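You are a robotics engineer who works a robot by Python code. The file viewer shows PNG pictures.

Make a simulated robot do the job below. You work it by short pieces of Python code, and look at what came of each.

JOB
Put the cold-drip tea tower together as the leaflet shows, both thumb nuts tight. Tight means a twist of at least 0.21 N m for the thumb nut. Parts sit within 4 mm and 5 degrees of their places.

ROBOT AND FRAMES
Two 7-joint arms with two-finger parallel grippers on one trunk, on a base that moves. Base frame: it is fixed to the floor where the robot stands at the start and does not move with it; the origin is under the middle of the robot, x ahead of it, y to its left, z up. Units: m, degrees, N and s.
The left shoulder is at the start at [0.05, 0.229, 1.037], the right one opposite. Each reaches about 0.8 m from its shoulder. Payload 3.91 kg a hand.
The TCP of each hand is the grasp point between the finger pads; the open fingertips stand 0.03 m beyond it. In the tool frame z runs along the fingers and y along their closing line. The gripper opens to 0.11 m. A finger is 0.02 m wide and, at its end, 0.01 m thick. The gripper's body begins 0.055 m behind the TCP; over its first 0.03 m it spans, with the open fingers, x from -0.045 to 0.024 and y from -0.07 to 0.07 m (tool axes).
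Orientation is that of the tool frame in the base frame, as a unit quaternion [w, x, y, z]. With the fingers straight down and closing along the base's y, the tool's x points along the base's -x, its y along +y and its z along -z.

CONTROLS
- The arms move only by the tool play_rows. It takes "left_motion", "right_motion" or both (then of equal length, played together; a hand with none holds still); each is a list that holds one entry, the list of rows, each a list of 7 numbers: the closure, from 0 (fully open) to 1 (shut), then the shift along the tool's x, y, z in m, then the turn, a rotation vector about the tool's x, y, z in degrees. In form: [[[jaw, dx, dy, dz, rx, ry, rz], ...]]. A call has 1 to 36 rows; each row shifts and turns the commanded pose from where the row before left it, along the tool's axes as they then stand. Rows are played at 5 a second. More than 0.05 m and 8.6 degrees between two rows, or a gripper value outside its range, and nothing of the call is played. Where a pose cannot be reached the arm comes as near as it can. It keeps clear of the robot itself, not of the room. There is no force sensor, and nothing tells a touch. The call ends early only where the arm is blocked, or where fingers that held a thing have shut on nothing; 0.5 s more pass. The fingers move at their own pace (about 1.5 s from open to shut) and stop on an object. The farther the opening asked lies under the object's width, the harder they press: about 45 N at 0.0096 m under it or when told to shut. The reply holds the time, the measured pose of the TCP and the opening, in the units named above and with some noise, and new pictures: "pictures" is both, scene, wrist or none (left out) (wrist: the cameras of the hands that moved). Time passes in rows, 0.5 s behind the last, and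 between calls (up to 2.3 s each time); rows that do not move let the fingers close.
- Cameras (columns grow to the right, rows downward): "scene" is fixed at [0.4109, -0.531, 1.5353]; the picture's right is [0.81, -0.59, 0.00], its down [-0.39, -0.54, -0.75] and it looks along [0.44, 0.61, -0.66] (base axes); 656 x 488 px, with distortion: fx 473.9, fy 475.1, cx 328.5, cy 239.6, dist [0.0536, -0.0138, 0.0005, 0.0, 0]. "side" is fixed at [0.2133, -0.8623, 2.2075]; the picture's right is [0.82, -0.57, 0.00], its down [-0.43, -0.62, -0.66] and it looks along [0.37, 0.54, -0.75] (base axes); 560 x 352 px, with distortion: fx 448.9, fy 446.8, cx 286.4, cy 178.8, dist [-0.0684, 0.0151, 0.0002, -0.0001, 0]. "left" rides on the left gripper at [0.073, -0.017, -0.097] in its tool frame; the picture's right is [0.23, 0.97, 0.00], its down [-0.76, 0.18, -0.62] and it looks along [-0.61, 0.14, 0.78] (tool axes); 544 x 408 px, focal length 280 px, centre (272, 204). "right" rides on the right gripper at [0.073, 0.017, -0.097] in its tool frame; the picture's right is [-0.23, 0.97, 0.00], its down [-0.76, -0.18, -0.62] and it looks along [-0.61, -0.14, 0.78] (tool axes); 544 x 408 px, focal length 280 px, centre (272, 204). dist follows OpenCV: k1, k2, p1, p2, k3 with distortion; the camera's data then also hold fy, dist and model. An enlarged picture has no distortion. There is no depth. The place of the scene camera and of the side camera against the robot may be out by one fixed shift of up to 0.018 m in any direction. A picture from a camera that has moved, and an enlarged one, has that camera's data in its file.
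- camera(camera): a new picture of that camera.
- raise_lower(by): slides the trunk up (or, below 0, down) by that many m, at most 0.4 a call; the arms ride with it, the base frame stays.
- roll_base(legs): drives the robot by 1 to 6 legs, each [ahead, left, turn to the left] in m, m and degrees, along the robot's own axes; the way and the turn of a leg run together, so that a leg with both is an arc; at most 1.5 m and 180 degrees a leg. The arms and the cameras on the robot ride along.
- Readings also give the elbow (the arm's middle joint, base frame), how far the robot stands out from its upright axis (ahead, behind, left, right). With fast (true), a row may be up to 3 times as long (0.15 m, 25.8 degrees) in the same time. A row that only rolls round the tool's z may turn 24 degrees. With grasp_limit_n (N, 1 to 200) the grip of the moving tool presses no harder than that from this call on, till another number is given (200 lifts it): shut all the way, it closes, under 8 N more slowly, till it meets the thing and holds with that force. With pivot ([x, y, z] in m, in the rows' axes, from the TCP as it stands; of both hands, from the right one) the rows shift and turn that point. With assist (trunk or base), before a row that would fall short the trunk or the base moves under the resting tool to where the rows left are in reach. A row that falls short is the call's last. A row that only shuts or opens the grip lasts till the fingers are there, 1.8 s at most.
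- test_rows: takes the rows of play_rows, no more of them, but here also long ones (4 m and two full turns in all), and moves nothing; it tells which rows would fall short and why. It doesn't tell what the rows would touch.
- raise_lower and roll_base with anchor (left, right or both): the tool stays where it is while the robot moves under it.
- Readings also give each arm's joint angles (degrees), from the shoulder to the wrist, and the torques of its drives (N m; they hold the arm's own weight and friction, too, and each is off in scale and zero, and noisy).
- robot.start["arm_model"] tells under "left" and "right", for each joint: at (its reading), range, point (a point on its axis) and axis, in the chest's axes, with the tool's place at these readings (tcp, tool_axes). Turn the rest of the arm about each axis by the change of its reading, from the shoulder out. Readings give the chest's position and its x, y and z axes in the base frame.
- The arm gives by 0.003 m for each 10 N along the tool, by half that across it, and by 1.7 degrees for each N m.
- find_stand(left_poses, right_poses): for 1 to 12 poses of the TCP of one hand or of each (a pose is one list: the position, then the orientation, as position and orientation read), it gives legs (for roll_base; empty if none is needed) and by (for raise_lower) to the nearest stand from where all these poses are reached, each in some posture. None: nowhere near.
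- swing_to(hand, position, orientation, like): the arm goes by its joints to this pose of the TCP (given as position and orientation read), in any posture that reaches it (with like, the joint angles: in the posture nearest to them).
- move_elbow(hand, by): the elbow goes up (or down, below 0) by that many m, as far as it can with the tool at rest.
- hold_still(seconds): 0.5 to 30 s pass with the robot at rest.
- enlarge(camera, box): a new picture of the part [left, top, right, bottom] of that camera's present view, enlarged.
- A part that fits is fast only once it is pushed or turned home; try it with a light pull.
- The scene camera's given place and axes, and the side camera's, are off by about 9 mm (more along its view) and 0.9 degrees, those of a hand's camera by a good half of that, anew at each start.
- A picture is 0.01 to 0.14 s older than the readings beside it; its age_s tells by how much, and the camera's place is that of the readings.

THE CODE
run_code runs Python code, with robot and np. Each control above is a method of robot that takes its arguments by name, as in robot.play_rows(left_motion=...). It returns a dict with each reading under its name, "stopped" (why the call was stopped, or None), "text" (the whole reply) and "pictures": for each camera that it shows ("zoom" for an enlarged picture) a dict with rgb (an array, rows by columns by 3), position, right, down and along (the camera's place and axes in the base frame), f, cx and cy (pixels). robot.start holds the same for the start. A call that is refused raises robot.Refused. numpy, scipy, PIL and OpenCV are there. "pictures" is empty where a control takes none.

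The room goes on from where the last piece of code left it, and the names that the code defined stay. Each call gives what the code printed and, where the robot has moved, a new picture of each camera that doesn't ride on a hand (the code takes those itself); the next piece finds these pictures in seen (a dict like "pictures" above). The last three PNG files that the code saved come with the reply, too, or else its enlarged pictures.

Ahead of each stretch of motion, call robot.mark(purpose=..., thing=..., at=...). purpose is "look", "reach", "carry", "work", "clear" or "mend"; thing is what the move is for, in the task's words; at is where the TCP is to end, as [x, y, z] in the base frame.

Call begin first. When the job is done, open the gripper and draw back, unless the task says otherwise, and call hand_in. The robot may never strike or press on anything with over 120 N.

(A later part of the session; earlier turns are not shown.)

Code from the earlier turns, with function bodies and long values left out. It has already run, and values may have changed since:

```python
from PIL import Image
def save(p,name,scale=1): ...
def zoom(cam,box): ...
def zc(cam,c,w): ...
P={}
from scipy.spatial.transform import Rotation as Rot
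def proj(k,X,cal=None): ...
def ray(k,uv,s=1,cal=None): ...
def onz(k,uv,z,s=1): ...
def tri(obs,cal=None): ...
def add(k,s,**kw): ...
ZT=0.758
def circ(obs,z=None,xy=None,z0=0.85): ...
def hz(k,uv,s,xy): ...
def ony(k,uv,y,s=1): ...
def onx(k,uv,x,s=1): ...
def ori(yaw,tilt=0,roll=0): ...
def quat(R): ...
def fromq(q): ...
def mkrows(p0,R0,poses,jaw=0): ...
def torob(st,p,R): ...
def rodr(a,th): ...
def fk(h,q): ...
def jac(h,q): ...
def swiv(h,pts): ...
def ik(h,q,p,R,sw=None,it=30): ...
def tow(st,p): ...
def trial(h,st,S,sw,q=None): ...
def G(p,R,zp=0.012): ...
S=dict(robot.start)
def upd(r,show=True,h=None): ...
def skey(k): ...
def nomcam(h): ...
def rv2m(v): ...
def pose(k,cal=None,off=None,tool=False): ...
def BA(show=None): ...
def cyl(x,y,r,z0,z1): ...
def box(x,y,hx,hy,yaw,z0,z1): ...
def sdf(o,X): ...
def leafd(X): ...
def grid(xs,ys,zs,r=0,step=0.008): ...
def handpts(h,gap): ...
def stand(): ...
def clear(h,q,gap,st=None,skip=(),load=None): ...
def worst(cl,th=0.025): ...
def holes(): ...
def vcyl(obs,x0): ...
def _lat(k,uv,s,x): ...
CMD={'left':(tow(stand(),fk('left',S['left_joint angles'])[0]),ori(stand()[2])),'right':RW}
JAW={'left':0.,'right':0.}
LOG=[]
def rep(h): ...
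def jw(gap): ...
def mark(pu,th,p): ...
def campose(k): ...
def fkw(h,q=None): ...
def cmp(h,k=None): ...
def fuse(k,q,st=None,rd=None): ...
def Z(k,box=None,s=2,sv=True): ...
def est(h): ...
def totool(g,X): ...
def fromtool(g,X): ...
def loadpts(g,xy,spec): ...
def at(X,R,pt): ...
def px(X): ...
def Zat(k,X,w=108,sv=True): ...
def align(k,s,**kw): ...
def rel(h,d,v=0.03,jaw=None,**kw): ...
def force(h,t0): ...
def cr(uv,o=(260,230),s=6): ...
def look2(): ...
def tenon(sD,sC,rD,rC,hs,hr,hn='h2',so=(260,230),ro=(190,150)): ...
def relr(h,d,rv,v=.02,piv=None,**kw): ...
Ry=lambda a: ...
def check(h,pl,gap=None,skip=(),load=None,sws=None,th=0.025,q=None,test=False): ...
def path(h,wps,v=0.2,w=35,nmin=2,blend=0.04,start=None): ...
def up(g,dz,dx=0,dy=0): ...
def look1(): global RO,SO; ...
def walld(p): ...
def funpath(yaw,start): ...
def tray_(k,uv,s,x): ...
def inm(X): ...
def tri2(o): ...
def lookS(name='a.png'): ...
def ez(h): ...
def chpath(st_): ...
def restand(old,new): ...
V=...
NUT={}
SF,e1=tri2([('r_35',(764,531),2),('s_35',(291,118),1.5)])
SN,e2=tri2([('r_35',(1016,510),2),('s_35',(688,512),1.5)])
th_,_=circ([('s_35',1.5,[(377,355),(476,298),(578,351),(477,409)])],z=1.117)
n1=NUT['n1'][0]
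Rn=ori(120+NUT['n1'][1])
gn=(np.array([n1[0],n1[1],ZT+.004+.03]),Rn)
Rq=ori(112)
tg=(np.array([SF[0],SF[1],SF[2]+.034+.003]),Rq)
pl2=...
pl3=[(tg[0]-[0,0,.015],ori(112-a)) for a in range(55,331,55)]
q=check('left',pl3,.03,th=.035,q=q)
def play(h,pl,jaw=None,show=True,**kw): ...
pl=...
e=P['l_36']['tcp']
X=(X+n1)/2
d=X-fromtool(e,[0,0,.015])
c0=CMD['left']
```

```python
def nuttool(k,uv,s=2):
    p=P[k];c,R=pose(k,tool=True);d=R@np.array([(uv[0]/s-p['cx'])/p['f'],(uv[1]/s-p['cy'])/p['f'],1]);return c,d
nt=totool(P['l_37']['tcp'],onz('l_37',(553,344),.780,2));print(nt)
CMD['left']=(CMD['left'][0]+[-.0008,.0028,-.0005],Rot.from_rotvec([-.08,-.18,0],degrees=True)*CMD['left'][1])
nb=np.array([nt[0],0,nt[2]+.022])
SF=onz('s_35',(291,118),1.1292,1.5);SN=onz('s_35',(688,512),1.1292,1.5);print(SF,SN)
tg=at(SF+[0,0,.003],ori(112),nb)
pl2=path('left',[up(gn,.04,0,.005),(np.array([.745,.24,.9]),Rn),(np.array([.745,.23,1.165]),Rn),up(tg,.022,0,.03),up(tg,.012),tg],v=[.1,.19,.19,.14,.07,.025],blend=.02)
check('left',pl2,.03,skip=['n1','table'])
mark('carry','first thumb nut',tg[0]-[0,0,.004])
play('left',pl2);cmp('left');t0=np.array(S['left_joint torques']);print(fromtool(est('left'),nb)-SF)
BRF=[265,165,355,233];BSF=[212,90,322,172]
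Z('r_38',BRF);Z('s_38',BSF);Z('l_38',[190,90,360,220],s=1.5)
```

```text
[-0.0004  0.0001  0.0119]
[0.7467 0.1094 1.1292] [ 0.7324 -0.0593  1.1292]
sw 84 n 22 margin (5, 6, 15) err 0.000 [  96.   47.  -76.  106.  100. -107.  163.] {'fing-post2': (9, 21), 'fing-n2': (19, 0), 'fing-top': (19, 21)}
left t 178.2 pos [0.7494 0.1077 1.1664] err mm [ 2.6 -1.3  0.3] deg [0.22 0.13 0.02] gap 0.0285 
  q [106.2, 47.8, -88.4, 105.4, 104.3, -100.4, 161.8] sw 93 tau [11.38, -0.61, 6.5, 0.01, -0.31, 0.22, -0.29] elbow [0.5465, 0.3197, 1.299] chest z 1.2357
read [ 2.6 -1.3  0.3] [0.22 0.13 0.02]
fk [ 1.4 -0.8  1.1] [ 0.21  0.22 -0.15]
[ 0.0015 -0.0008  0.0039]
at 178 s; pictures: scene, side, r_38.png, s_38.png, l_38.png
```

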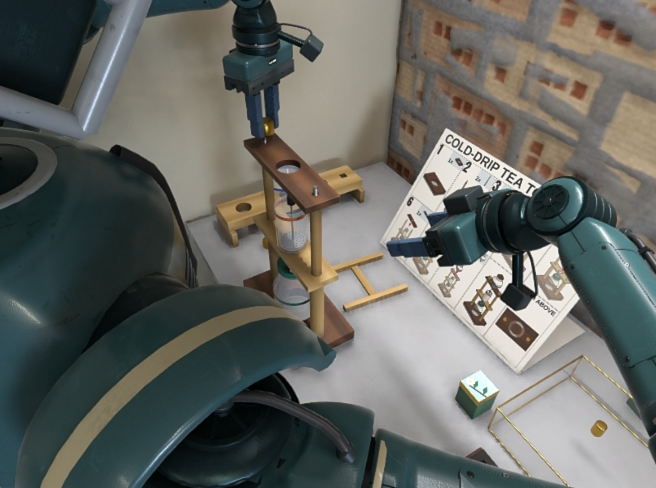

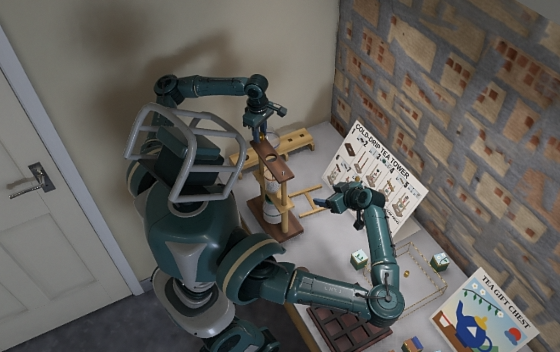

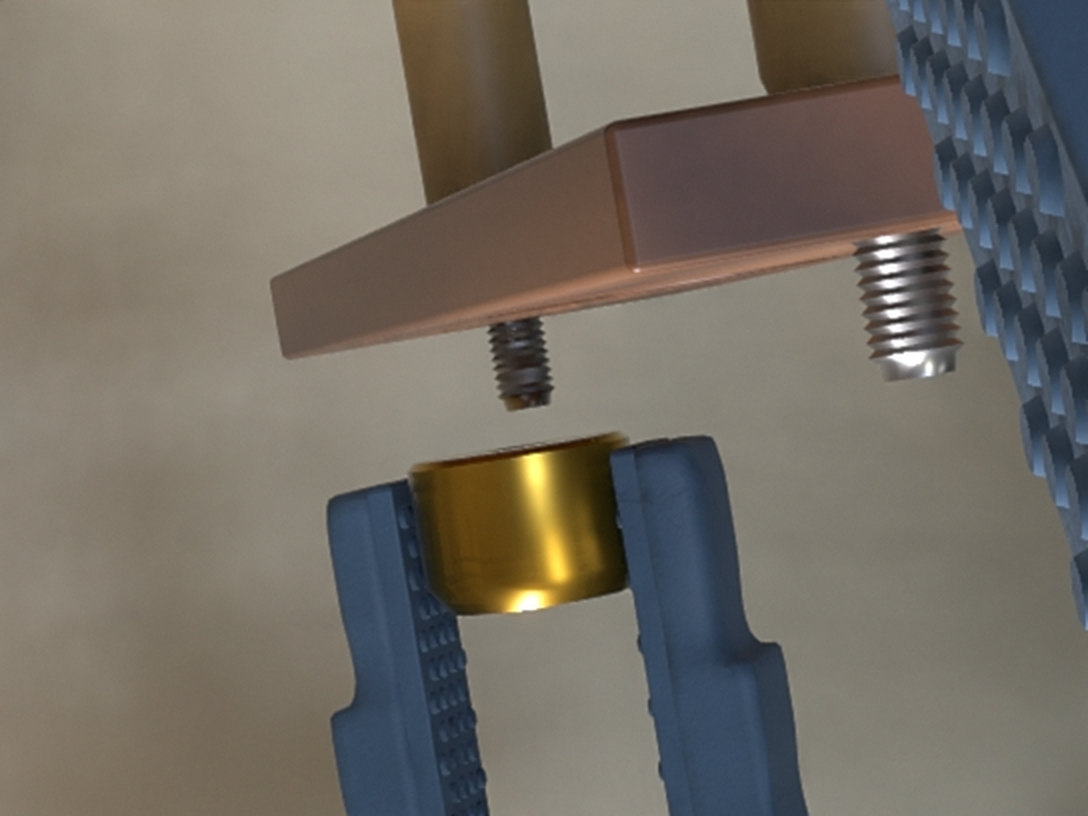

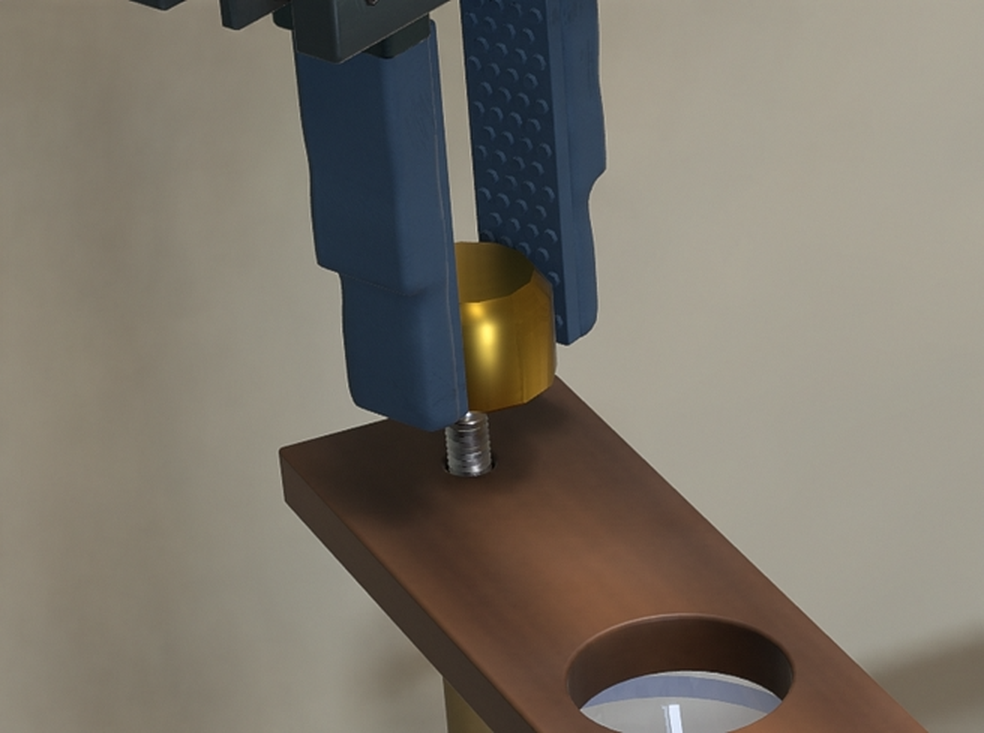

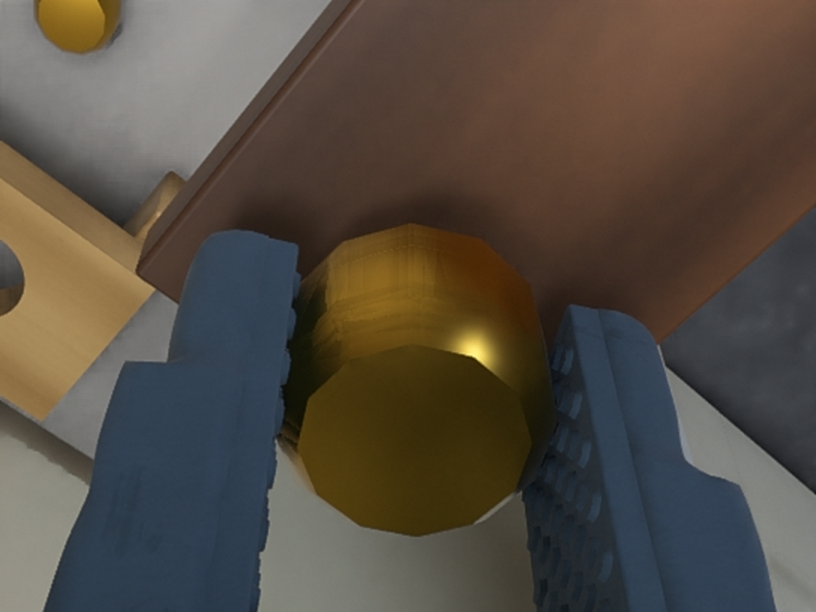

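```python
def latsolve(items,X):
    A=[];b=[]
    for k,uvn,uvs,s in items:
        c,d=ray(k,uvs,s);n=np.array([d[1],-d[0]]);n/=np.linalg.norm(n);A.append(n);b.append(_lat(k,uvn,s,X)-_lat(k,uvs,s,X))
    return np.linalg.lstsq(np.array(A),np.array(b),rcond=None)[0]
us=proj('s_38',SF)*1.5;print(us)
o=latsolve([('r_38',(518,450),(528,408),2),('s_38',(472,272),us,1.5)],SF);dz=hz('r_38',(518,447),2,SF)[0]-hz('r_38',(528,408),2,SF)[0];print(o,dz,hz('s_38',(556,340),1.5,SF),onz('s_38',(472,272),SF[2]+dz+.022,1.5)-SF)
rel('left',[-o[0],-o[1],-(dz-.001)],v=.02);cmp('left')
def lookN(BR,BS,X):
    Z('r_38',BR,sv=False);Z('s_38',BS,sv=False)
    global SO,RO
    SO=tuple(int(v) for v in proj('s_38',X)-[90,130]);RO=tuple(int(v) for v in proj('r_38',X)-[110,85])
    im=Image.new('RGB',(1200,600));im.paste(Image.fromarray(P['s_38']['rgb']).crop(SO+(SO[0]+180,SO[1]+200)).resize((540,600),Image.LANCZOS),(0,0));im.paste(Image.fromarray(P['r_38']['rgb']).crop(RO+(RO[0]+220,RO[1]+200)).resize((660,600),Image.LANCZOS),(540,0));im.save('a.png')
fs=lambda uv:(SO[0]+uv[0]/3,SO[1]+uv[1]/3); fr=lambda uv:(RO[0]+(uv[0]-540)/3,RO[1]+uv[1]/3)
lookN(BRF,BSF,SF)
```

```text
[464.663  403.5757]
[ 0.0025 -0.0026] 0.004999999999999893 (1.1411, 0.0176) [ 0.0024 -0.0029  0.027 ]
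left t 178.9 pos [0.7468 0.1117 1.162 ] err mm [ 2.5  0.1 -0.1] deg [0.13 0.19 0.02] gap 0.0285 
  q [105.8, 48.7, -88.5, 106.2, 103.9, -100.0, 161.7] sw 92 tau [10.74, -1.42, 6.65, 0.1, -0.37, 0.23, -0.21] elbow [0.5421, 0.3261, 1.2951] chest z 1.2357
read [ 2.5  0.1 -0.1] [0.13 0.19 0.02]
fk [ 1.8 -0.2  1.1] [ 0.14  0.13 -0.06]
at 179 s; pictures: scene, side, a.png
```

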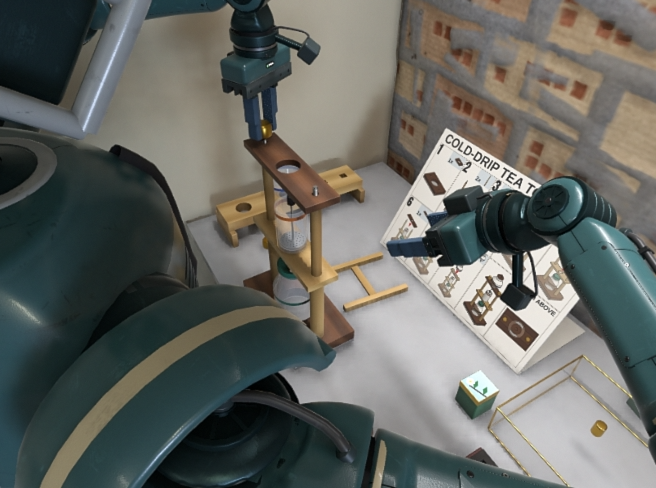

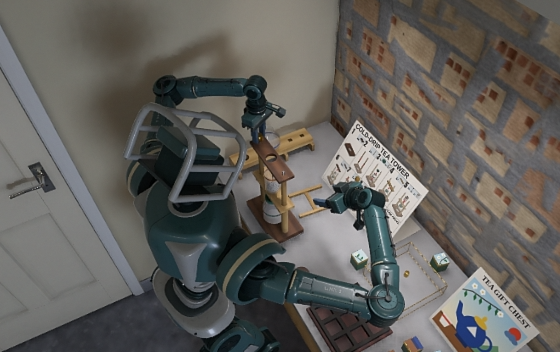

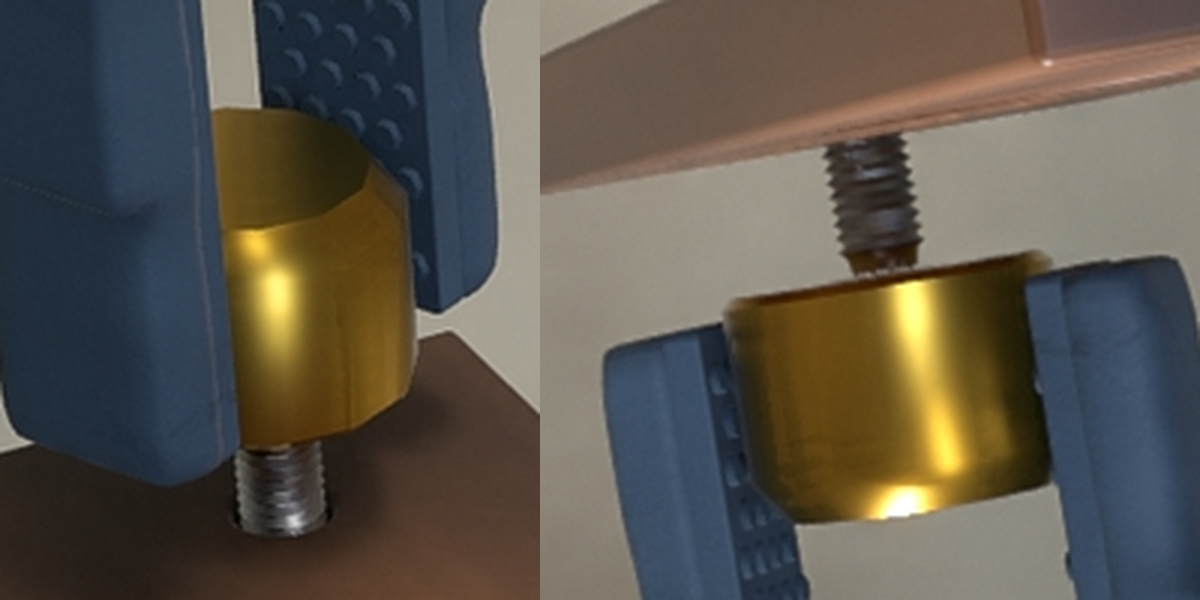

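```python
print(hz('s_38',fs((417,350)),1,SF),hz('s_38',fs((371,165)),1,SF),hz('s_38',fs((283,515)),1,SF))
t0=np.array(S['left_joint torques']);z0=fkw('left')[0][2]
rel('left',[0,-.0003,-.004],v=.015);print(force('left',t0),fkw('left')[0][2]-z0);lookN(BRF,BSF,SF)
```

```text
(1.1325, 0.0135) (1.1513, 0.0107) (1.1162, -0.0001)
left t 179.9 pos [0.7467 0.1105 1.1613] err mm [ 2.4 -0.8  3.2] deg [-0.   -0.    0.02] gap 0.0285 
  q [105.6, 48.8, -88.4, 106.5, 103.7, -99.8, 161.9] sw 92 tau [7.67, -1.56, 4.1, 0.87, -0.17, 0.09, -0.18] elbow [0.543, 0.3251, 1.2931] chest z 1.2363
[-1.3 -0.1 -8. ] -0.0011452630064787694
at 180 s; pictures: scene, side, a.png
```

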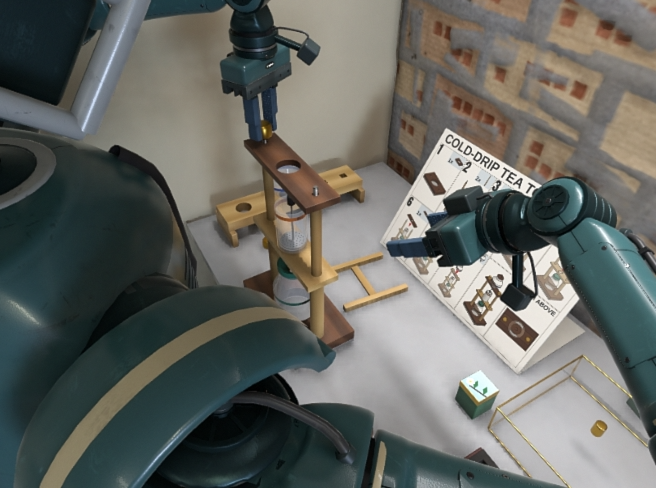

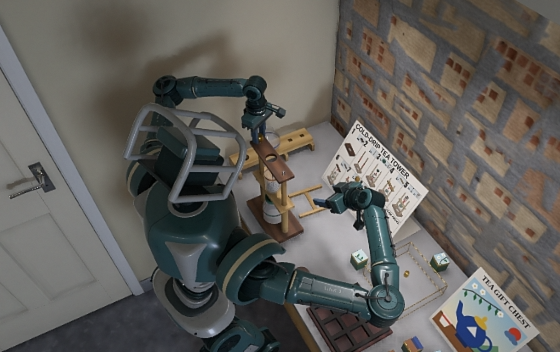

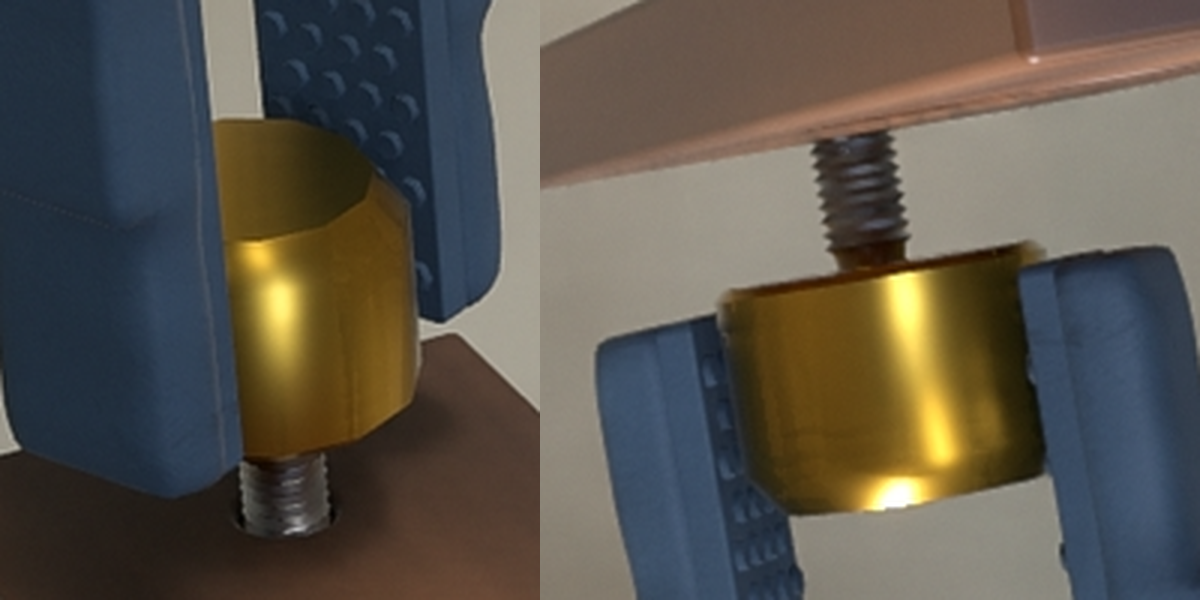

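```python
c0=CMD['left'];play('left',path('left',[up(c0,.004),up(c0,.0043,.0002,-.0020)],v=.015,blend=.001));cmp('left');lookN(BRF,BSF,SF)
```

```text
left t 181.1 pos [0.7464 0.1084 1.1632] err mm [ 1.9 -0.9  0.8] deg [0.19 0.29 0.02] gap 0.0285 
  q [105.7, 48.4, -88.4, 106.3, 104.0, -100.1, 162.2] sw 93 tau [12.11, -1.4, 6.85, -0.09, -0.26, 0.24, -0.34] elbow [0.5414, 0.3244, 1.2992] chest z 1.2369
read [ 1.9 -0.9  0.8] [0.19 0.29 0.02]
fk [ 0.9 -0.1  0.5] [0.19 0.29 0.02]
at 181 s; pictures: scene, side, a.png
```

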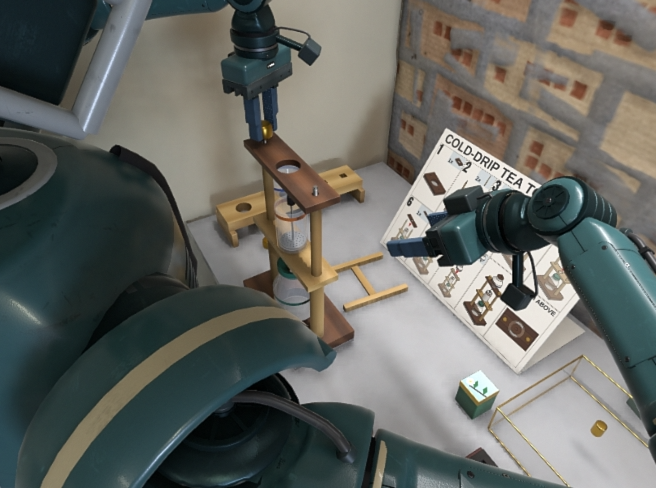

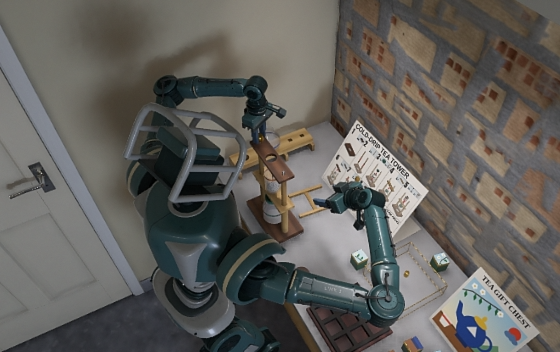

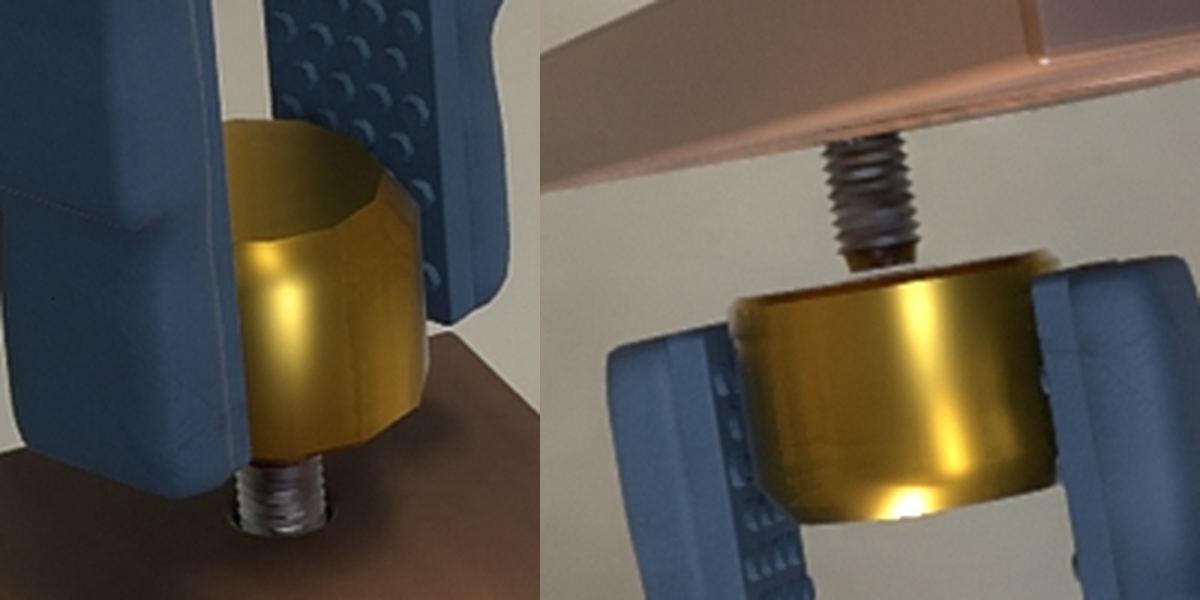

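```python
t0=np.array(S['left_joint torques']);z0=fkw('left')[0][2]
c0=CMD['left'];play('left',path('left',[up(c0,-.0002,.0007,.0006),up(c0,-.0035,.0007,.0006)],v=[.004,.012],blend=.001));print(force('left',t0),fkw('left')[0][2]-z0);lookN(BRF,BSF,SF)
```

```text
left t 182.5 pos [0.7475 0.1085 1.1606] err mm [ 2.3 -1.4  1.7] deg [0.13 0.19 0.02] gap 0.0285 
  q [105.4, 48.4, -88.5, 106.2, 103.6, -99.8, 162.0] sw 93 tau [10.53, -1.96, 6.76, -0.1, -0.32, 0.27, -0.22] elbow [0.5428, 0.3216, 1.2964] chest z 1.237
[ 0.4 -0.2 -2.3] -0.0024005629350476454
at 182 s; pictures: scene, side, a.png
```

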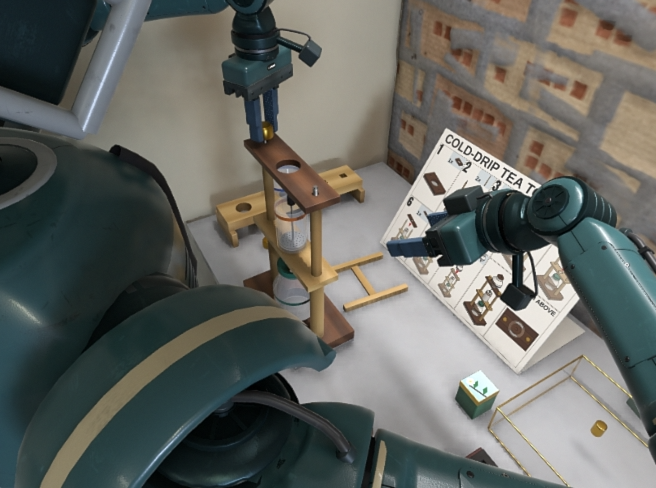

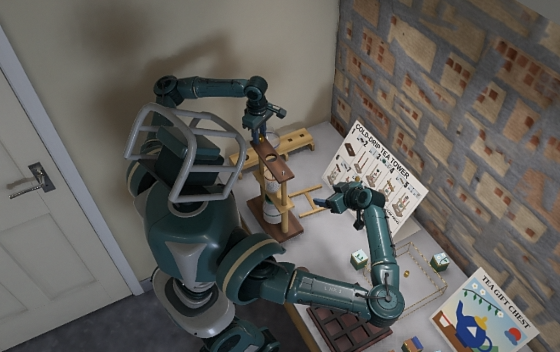

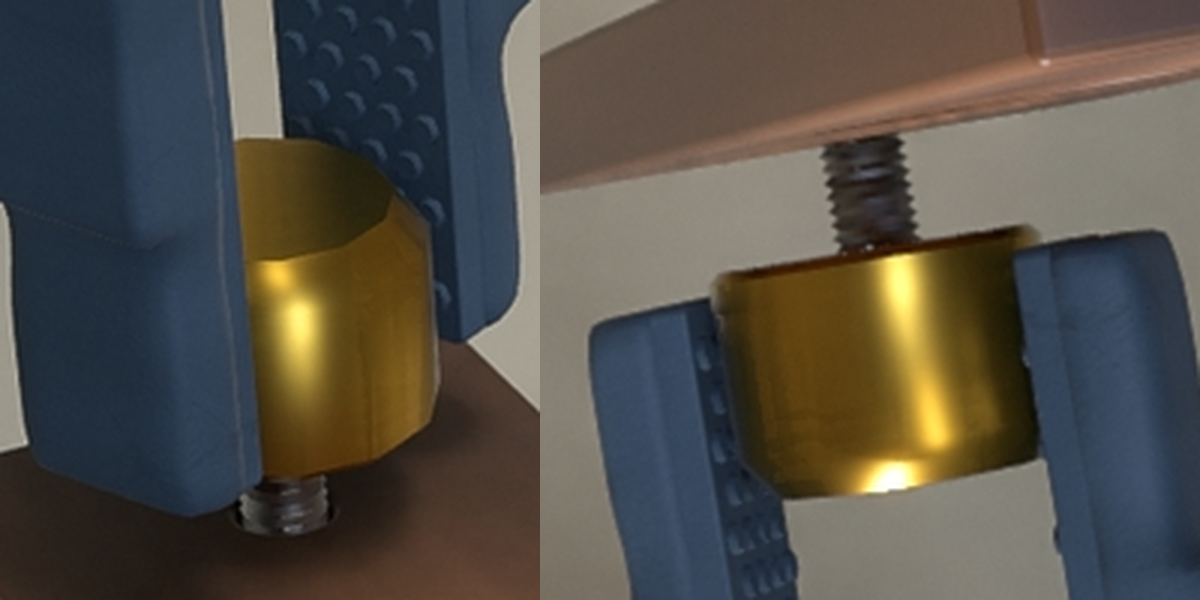

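```python
Rz=lambda a:Rot.from_euler('z',a,degrees=True)
def twist(ang,dz,step=20,piv=(0,0,0),jaw=None,dxy=(0,0),show=False,**kw):
    p,R=CMD['left'];n=max(1,int(np.ceil(abs(ang)/step)));w=np.ones(n+1);w[[0,-1]]=.5;u=np.cumsum(w)/w.sum();X=p+R.apply(piv)
    pl=[(X+np.array([dxy[0],dxy[1],dz])*t-(R*Rz(ang*t)).apply(piv),R*Rz(ang*t)) for t in u]
    return play('left',pl,jaw,show=show,**kw)
def tw():
    q=S['left_joint angles'];e=fkw('left');print('t',S['time'],'q7',q[6],'q6',q[5],'tau7',S['left_joint torques'][6],'lag',np.round((e[1]*CMD['left'][1].inv()).as_rotvec(degrees=True),2),'err',np.round((e[0]-CMD['left'][0])*1000,1),'z %.4f %.4f'%(e[0][2],S['left_position'][2]),'F',force('left',t0),'gap',S['left_finger_gap'])
mark('work','first thumb nut',CMD['left'][0]-[0,0,.01])
twist(150,-.0012,15,nb);tw();lookN(BRF,BSF,SF)
```

```text
t 185.0 q7 12.8 q6 -104.2 tau7 -0.35 lag [-0.03  0.26 -0.23] err [ 0.7 -0.4  0.7] z 1.1584 1.1595 F [-0.4  0.9 -1.8] gap 0.0285
at 185 s; pictures: scene, side, a.png
```

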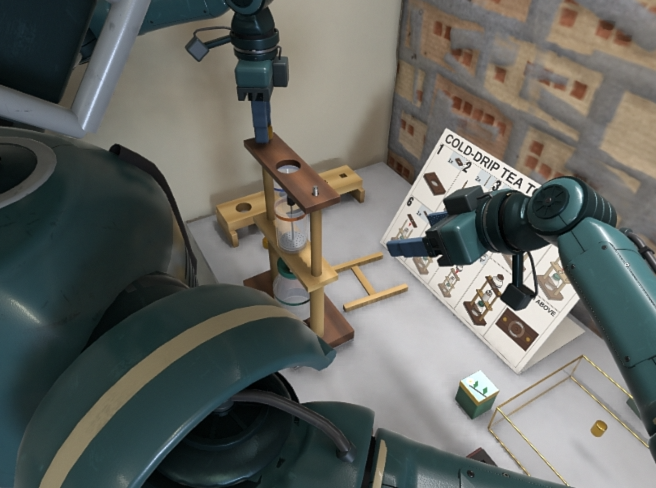

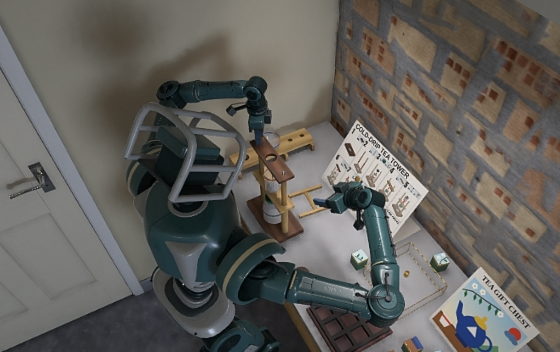

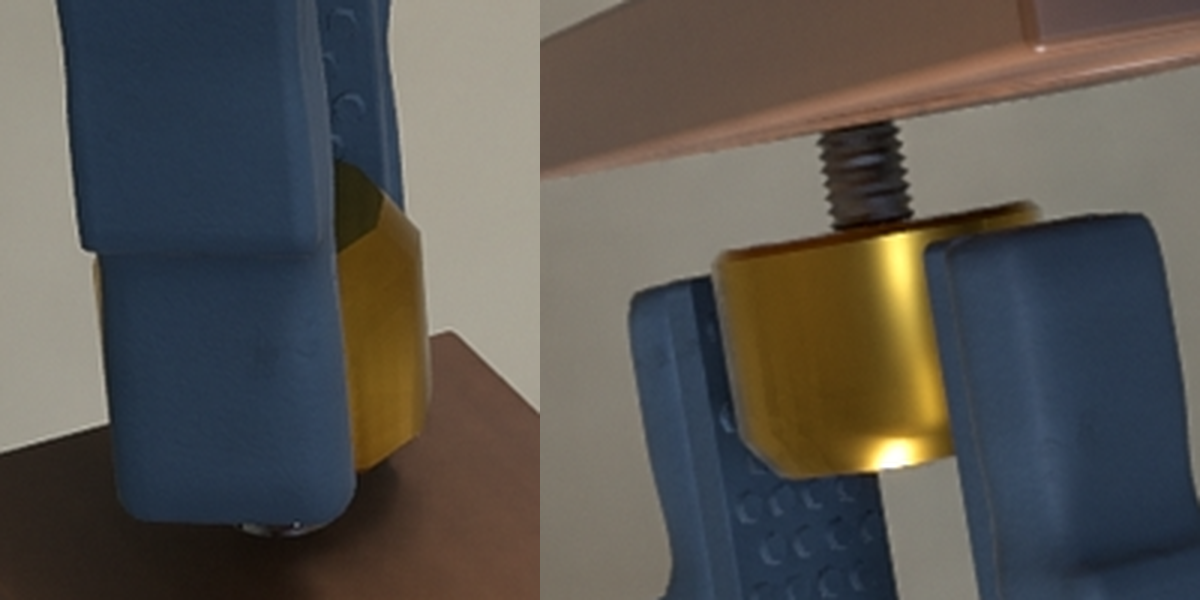

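```python
twist(180,-.0014,20,nb);tw();lookN(BRF,BSF,SF)
```

```text
t 187.3 q7 -166.7 q6 -105.8 tau7 -0.23 lag [ 0.12 -0.16 -0.1 ] err [ 1.2 -0.1  0.2] z 1.1566 1.1575 F [ 0.2  0.1 -1.5] gap 0.0285
at 187 s; pictures: scene, side, a.png
```

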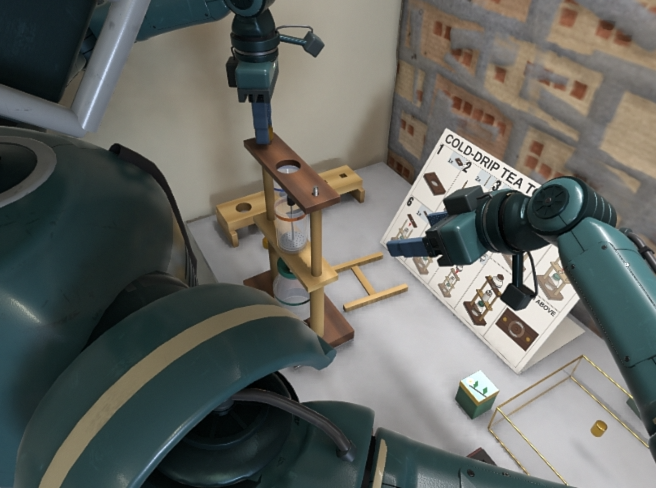

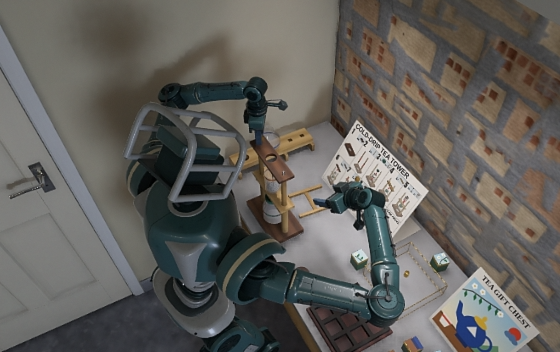

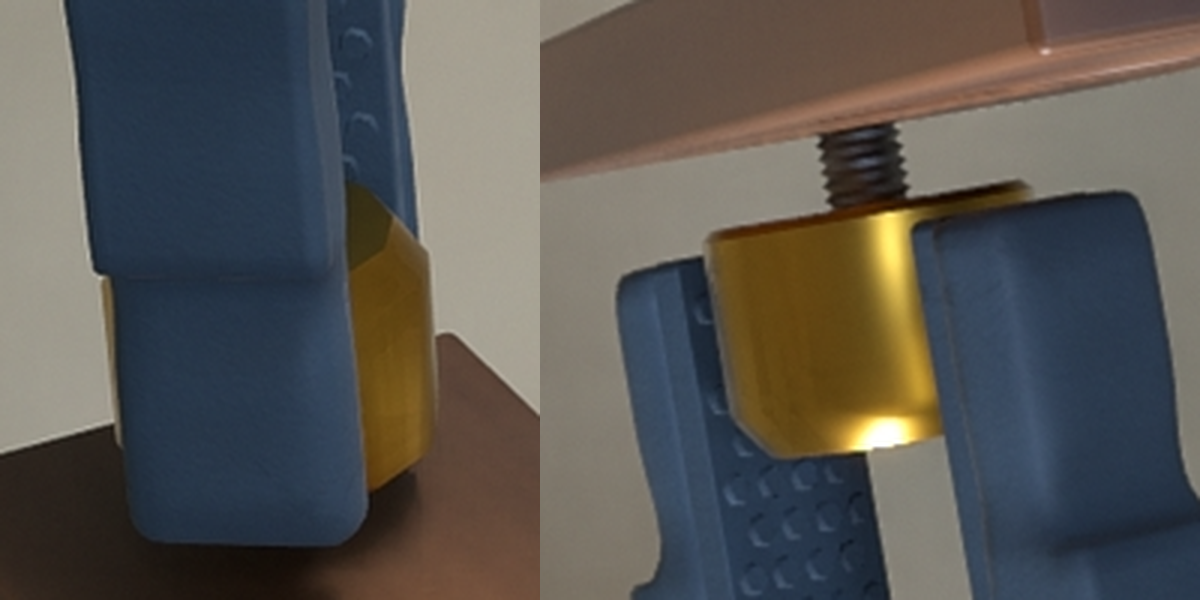

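```python
rel('left',[0,0,-.0025],v=.015,show=False);tw();lookN(BRF,BSF,SF)
```

```text
t 187.9 q7 -166.6 q6 -105.5 tau7 -0.36 lag [ 0.08 -0.24 -0.13] err [ 1.3 -1.   0.8] z 1.1546 1.1541 F [-0.8  0.6 -3.6] gap 0.0285
at 188 s; pictures: scene, side, a.png
```

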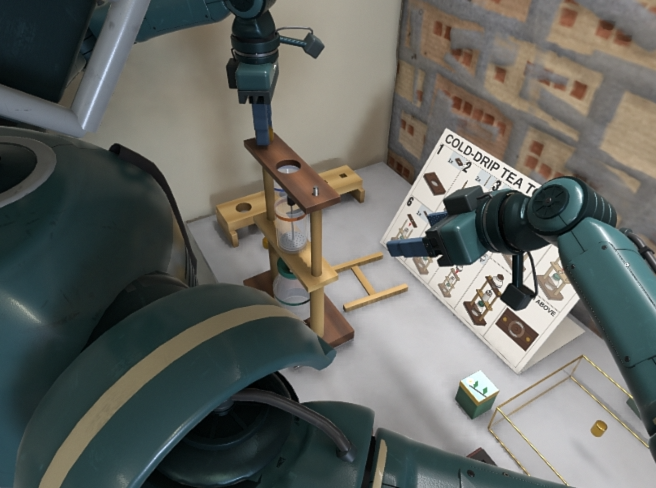

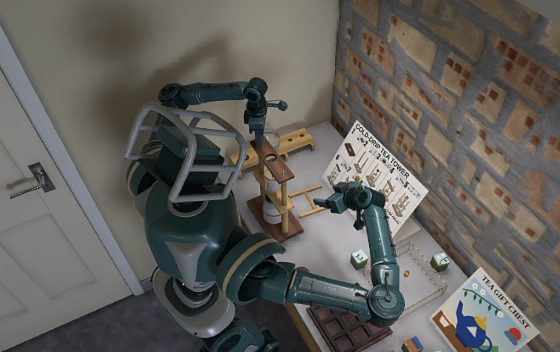

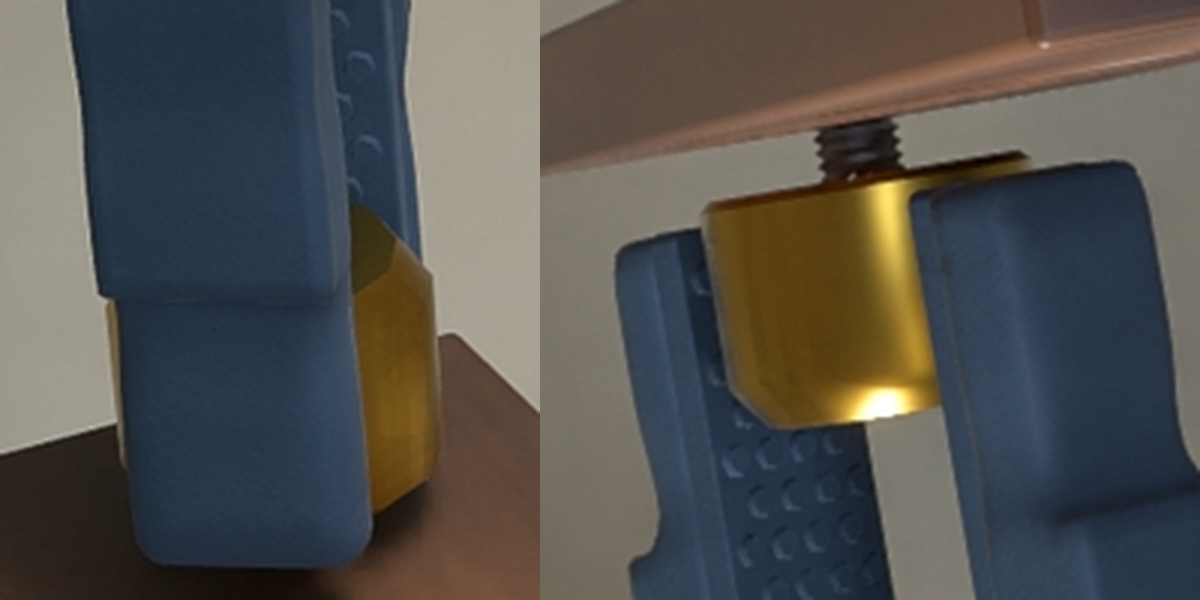

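```python
rel('left',[0,0,-.0025],v=.015,show=False);tw();lookN(BRF,BSF,SF)
```

```text
t 188.3 q7 -166.6 q6 -105.5 tau7 -0.26 lag [ 0.06 -0.14 -0.03] err [ 1.  -0.3  2.6] z 1.1539 1.1541 F [ 0.4  0.3 -7.4] gap 0.0285
at 188 s; pictures: scene, side, a.png
```

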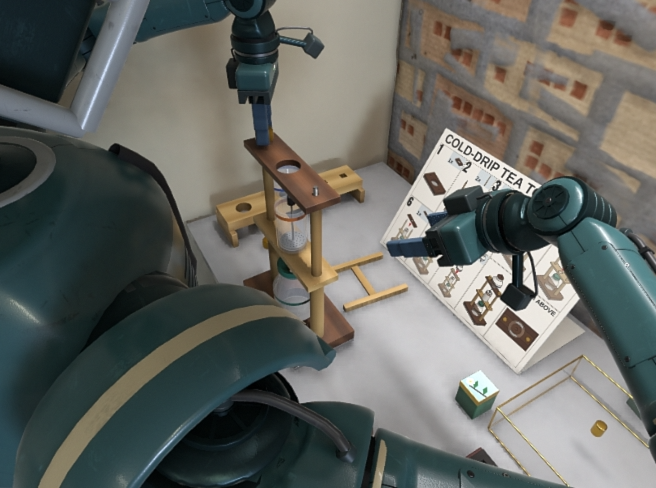

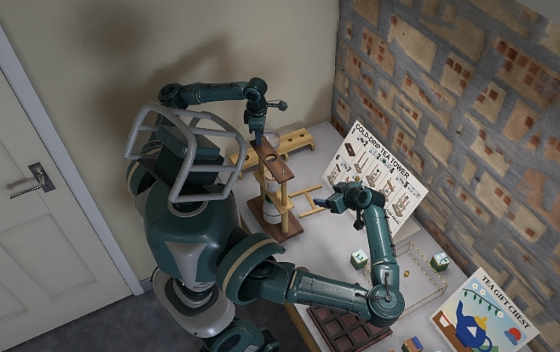

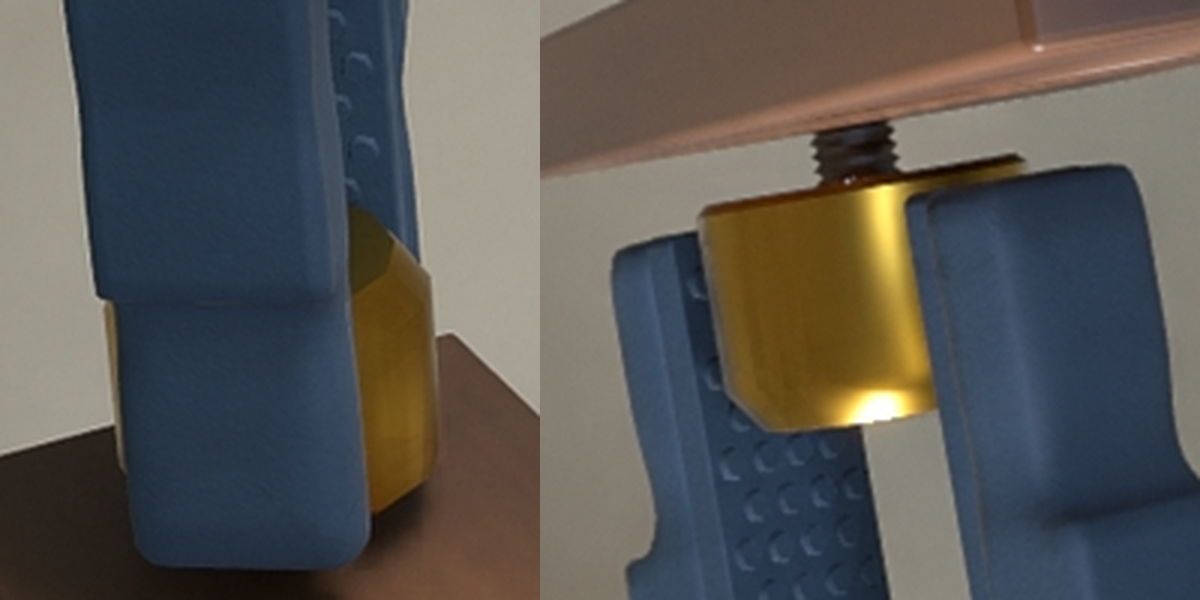

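```python
def regrip(dz,ang=330,lim=30):
    p,R=CMD['left'];p=p+[0,0,dz]
    n=int(np.ceil(ang/23.5));w=np.ones(n+1);w[[0,-1]]=.5;u=np.cumsum(w)/w.sum()
    play('left',[(p,R),(p,R)]+[(p,R*Rz(-ang*t)) for t in u]+[(p,R*Rz(-ang))]*2,[1.0]+[jw(.042)]*(n+3)+[1.0],show=False,grasp_limit_n=lim)
regrip(.0022);tw()
lookN(BRF,BSF,SF);Image.open('a.png').save('b.png')
if abs(S['left_finger_gap']-.029)<.0015:
    twist(30,-.0018,15);twist(300,-.0012,20);tw();lookN(BRF,BSF,SF)
```

```text
t 193.4 q7 161.4 q6 -96.4 tau7 -0.28 lag [-0.03  0.26  0.16] err [ 1.   0.5 -0.1] z 1.1534 1.1548 F [ 0.7  0.3 -3.5] gap 0.0286
t 197.9 q7 -166.9 q6 -105.9 tau7 -0.36 lag [-0.14  0.17 -0.15] err [1.4 0.1 2.6] z 1.1531 1.1526 F [ 0.5  0.7 -6.7] gap 0.0285
at 198 s; pictures: scene, side, b.png, a.png
```

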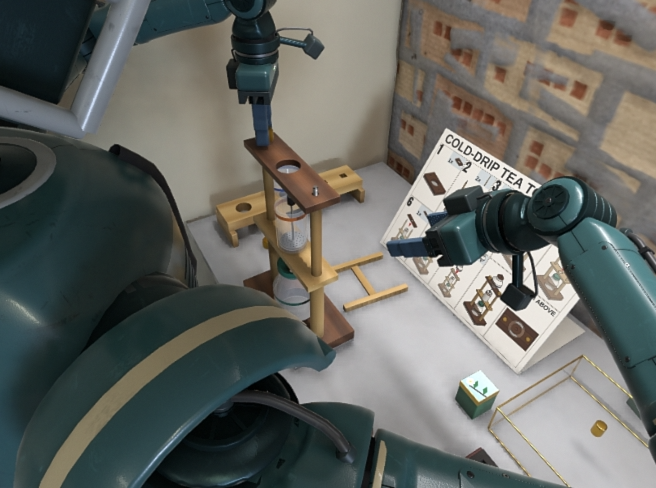

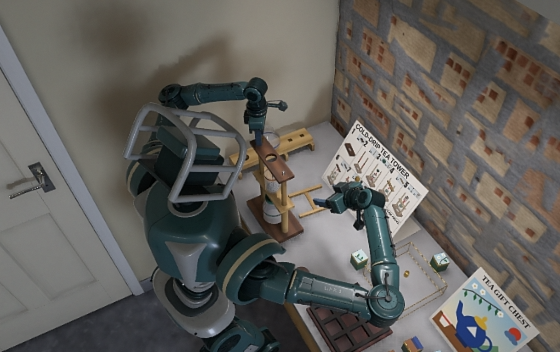

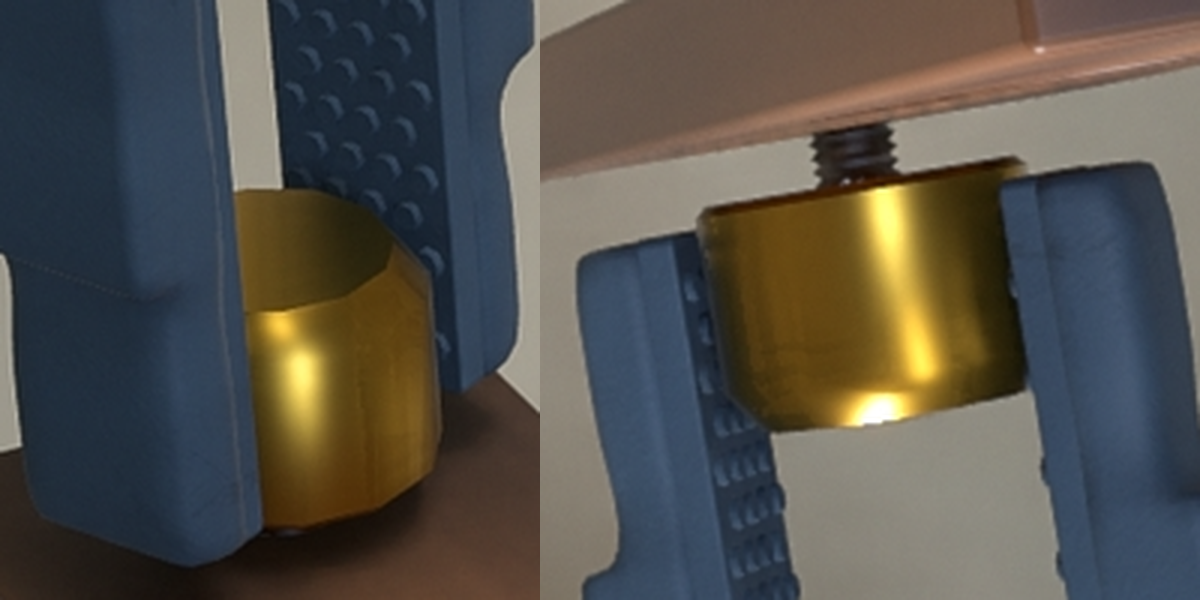

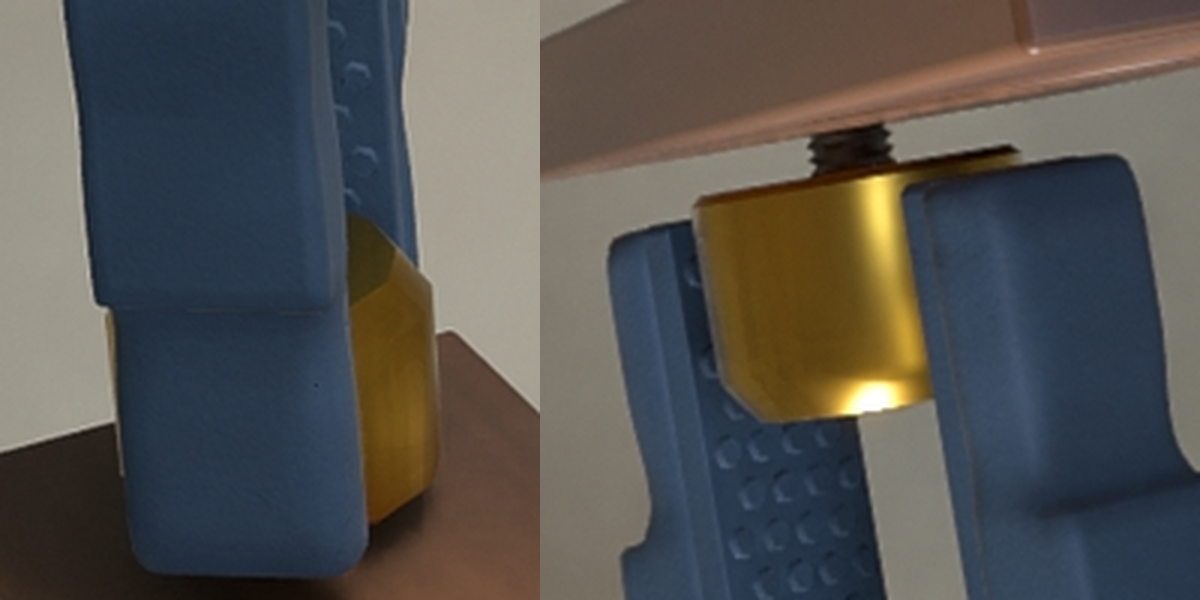

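```python
regrip(.0025);tw();twist(330,-.0016,22);tw()
regrip(.0005);twist(330,-.0016,22);tw();lookN(BRF,BSF,SF)
```

```text
t 203.3 q7 161.3 q6 -96.1 tau7 -0.27 lag [ 0.17  0.18 -0.12] err [ 0.6  0.2 -1.4] z 1.1516 1.1521 F [ 0.   0.4 -2.8] gap 0.0286
t 206.9 q7 -166.7 q6 -105.4 tau7 -0.31 lag [ 0.02  0.06 -0.12] err [ 0.4 -0.1  0.6] z 1.1520 1.1522 F [-0.3  0.8 -3.4] gap 0.0285
t 215.8 q7 -166.9 q6 -104.9 tau7 -0.32 lag [-0.07  0.06 -0.19] err [ 0.5  0.2 -0.3] z 1.1500 1.1510 F [-1.   1.  -1.7] gap 0.0285
at 216 s; pictures: scene, side, a.png
```

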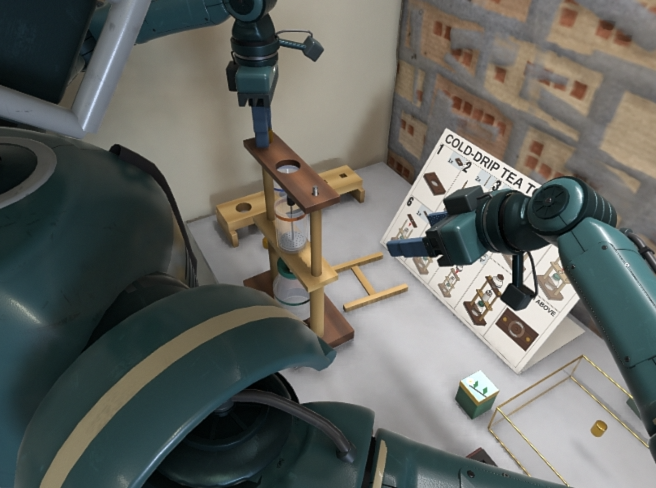

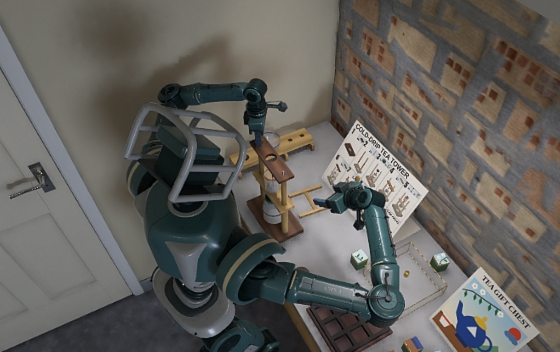

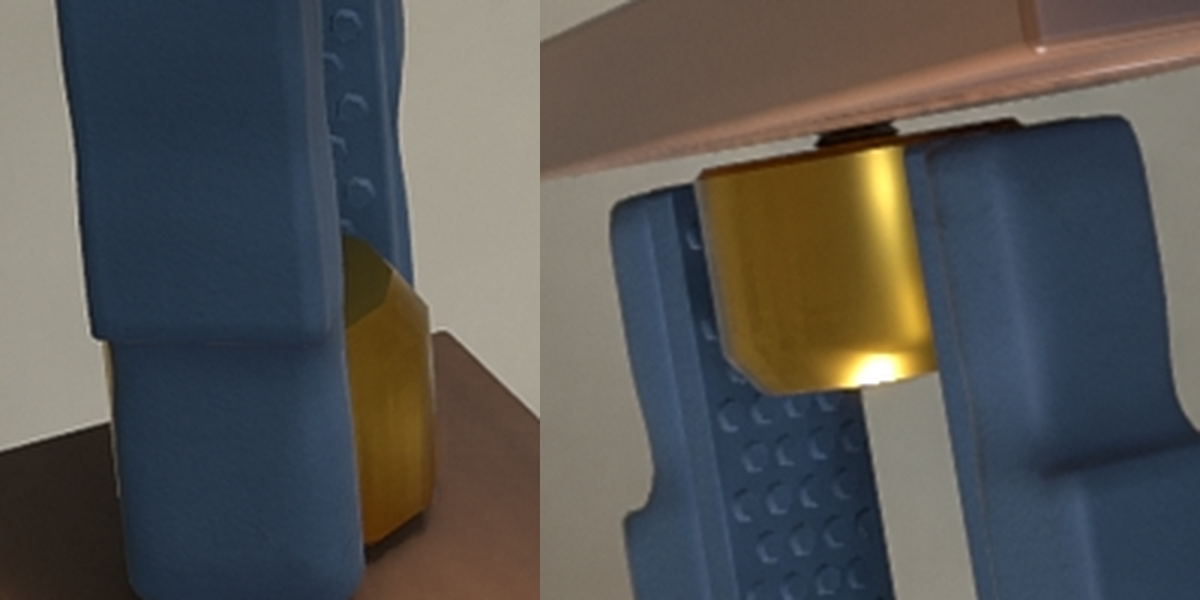

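```python
def tau7(): return S['left_joint torques'][6]+.30
regrip(.002,lim=25);tw()
for a in (210,60,60):
    twist(a,-.0016*a/330,20);tw()
    if tau7()<-.14: break
lookN(BRF,BSF,SF)
```

```text
t 221.2 q7 161.4 q6 -96.1 tau7 -0.31 lag [0.04 0.27 0.15] err [ 1.7  0.2 -1.2] z 1.1512 1.1521 F [ 0.2  0.1 -2.5] gap 0.0286
t 224.0 q7 -47.4 q6 -102.4 tau7 -0.36 lag [-0.14  0.11 -0.29] err [ 0.8 -0.6  0.3] z 1.1516 1.1528 F [-0.5  0.2 -5.6] gap 0.0286
t 225.2 q7 -107.3 q6 -104.1 tau7 -0.4 lag [-0.14  0.15 -0.29] err [1.5 0.1 0.4] z 1.1514 1.1526 F [ 0.   1.2 -6.3] gap 0.0286
t 226.4 q7 -166.6 q6 -105.6 tau7 -0.44 lag [-0.    0.08 -0.14] err [ 0.9 -1.  -0.2] z 1.1505 1.1524 F [ 0.2  0.6 -6.3] gap 0.0286
at 226 s; pictures: scene, side, a.png
```

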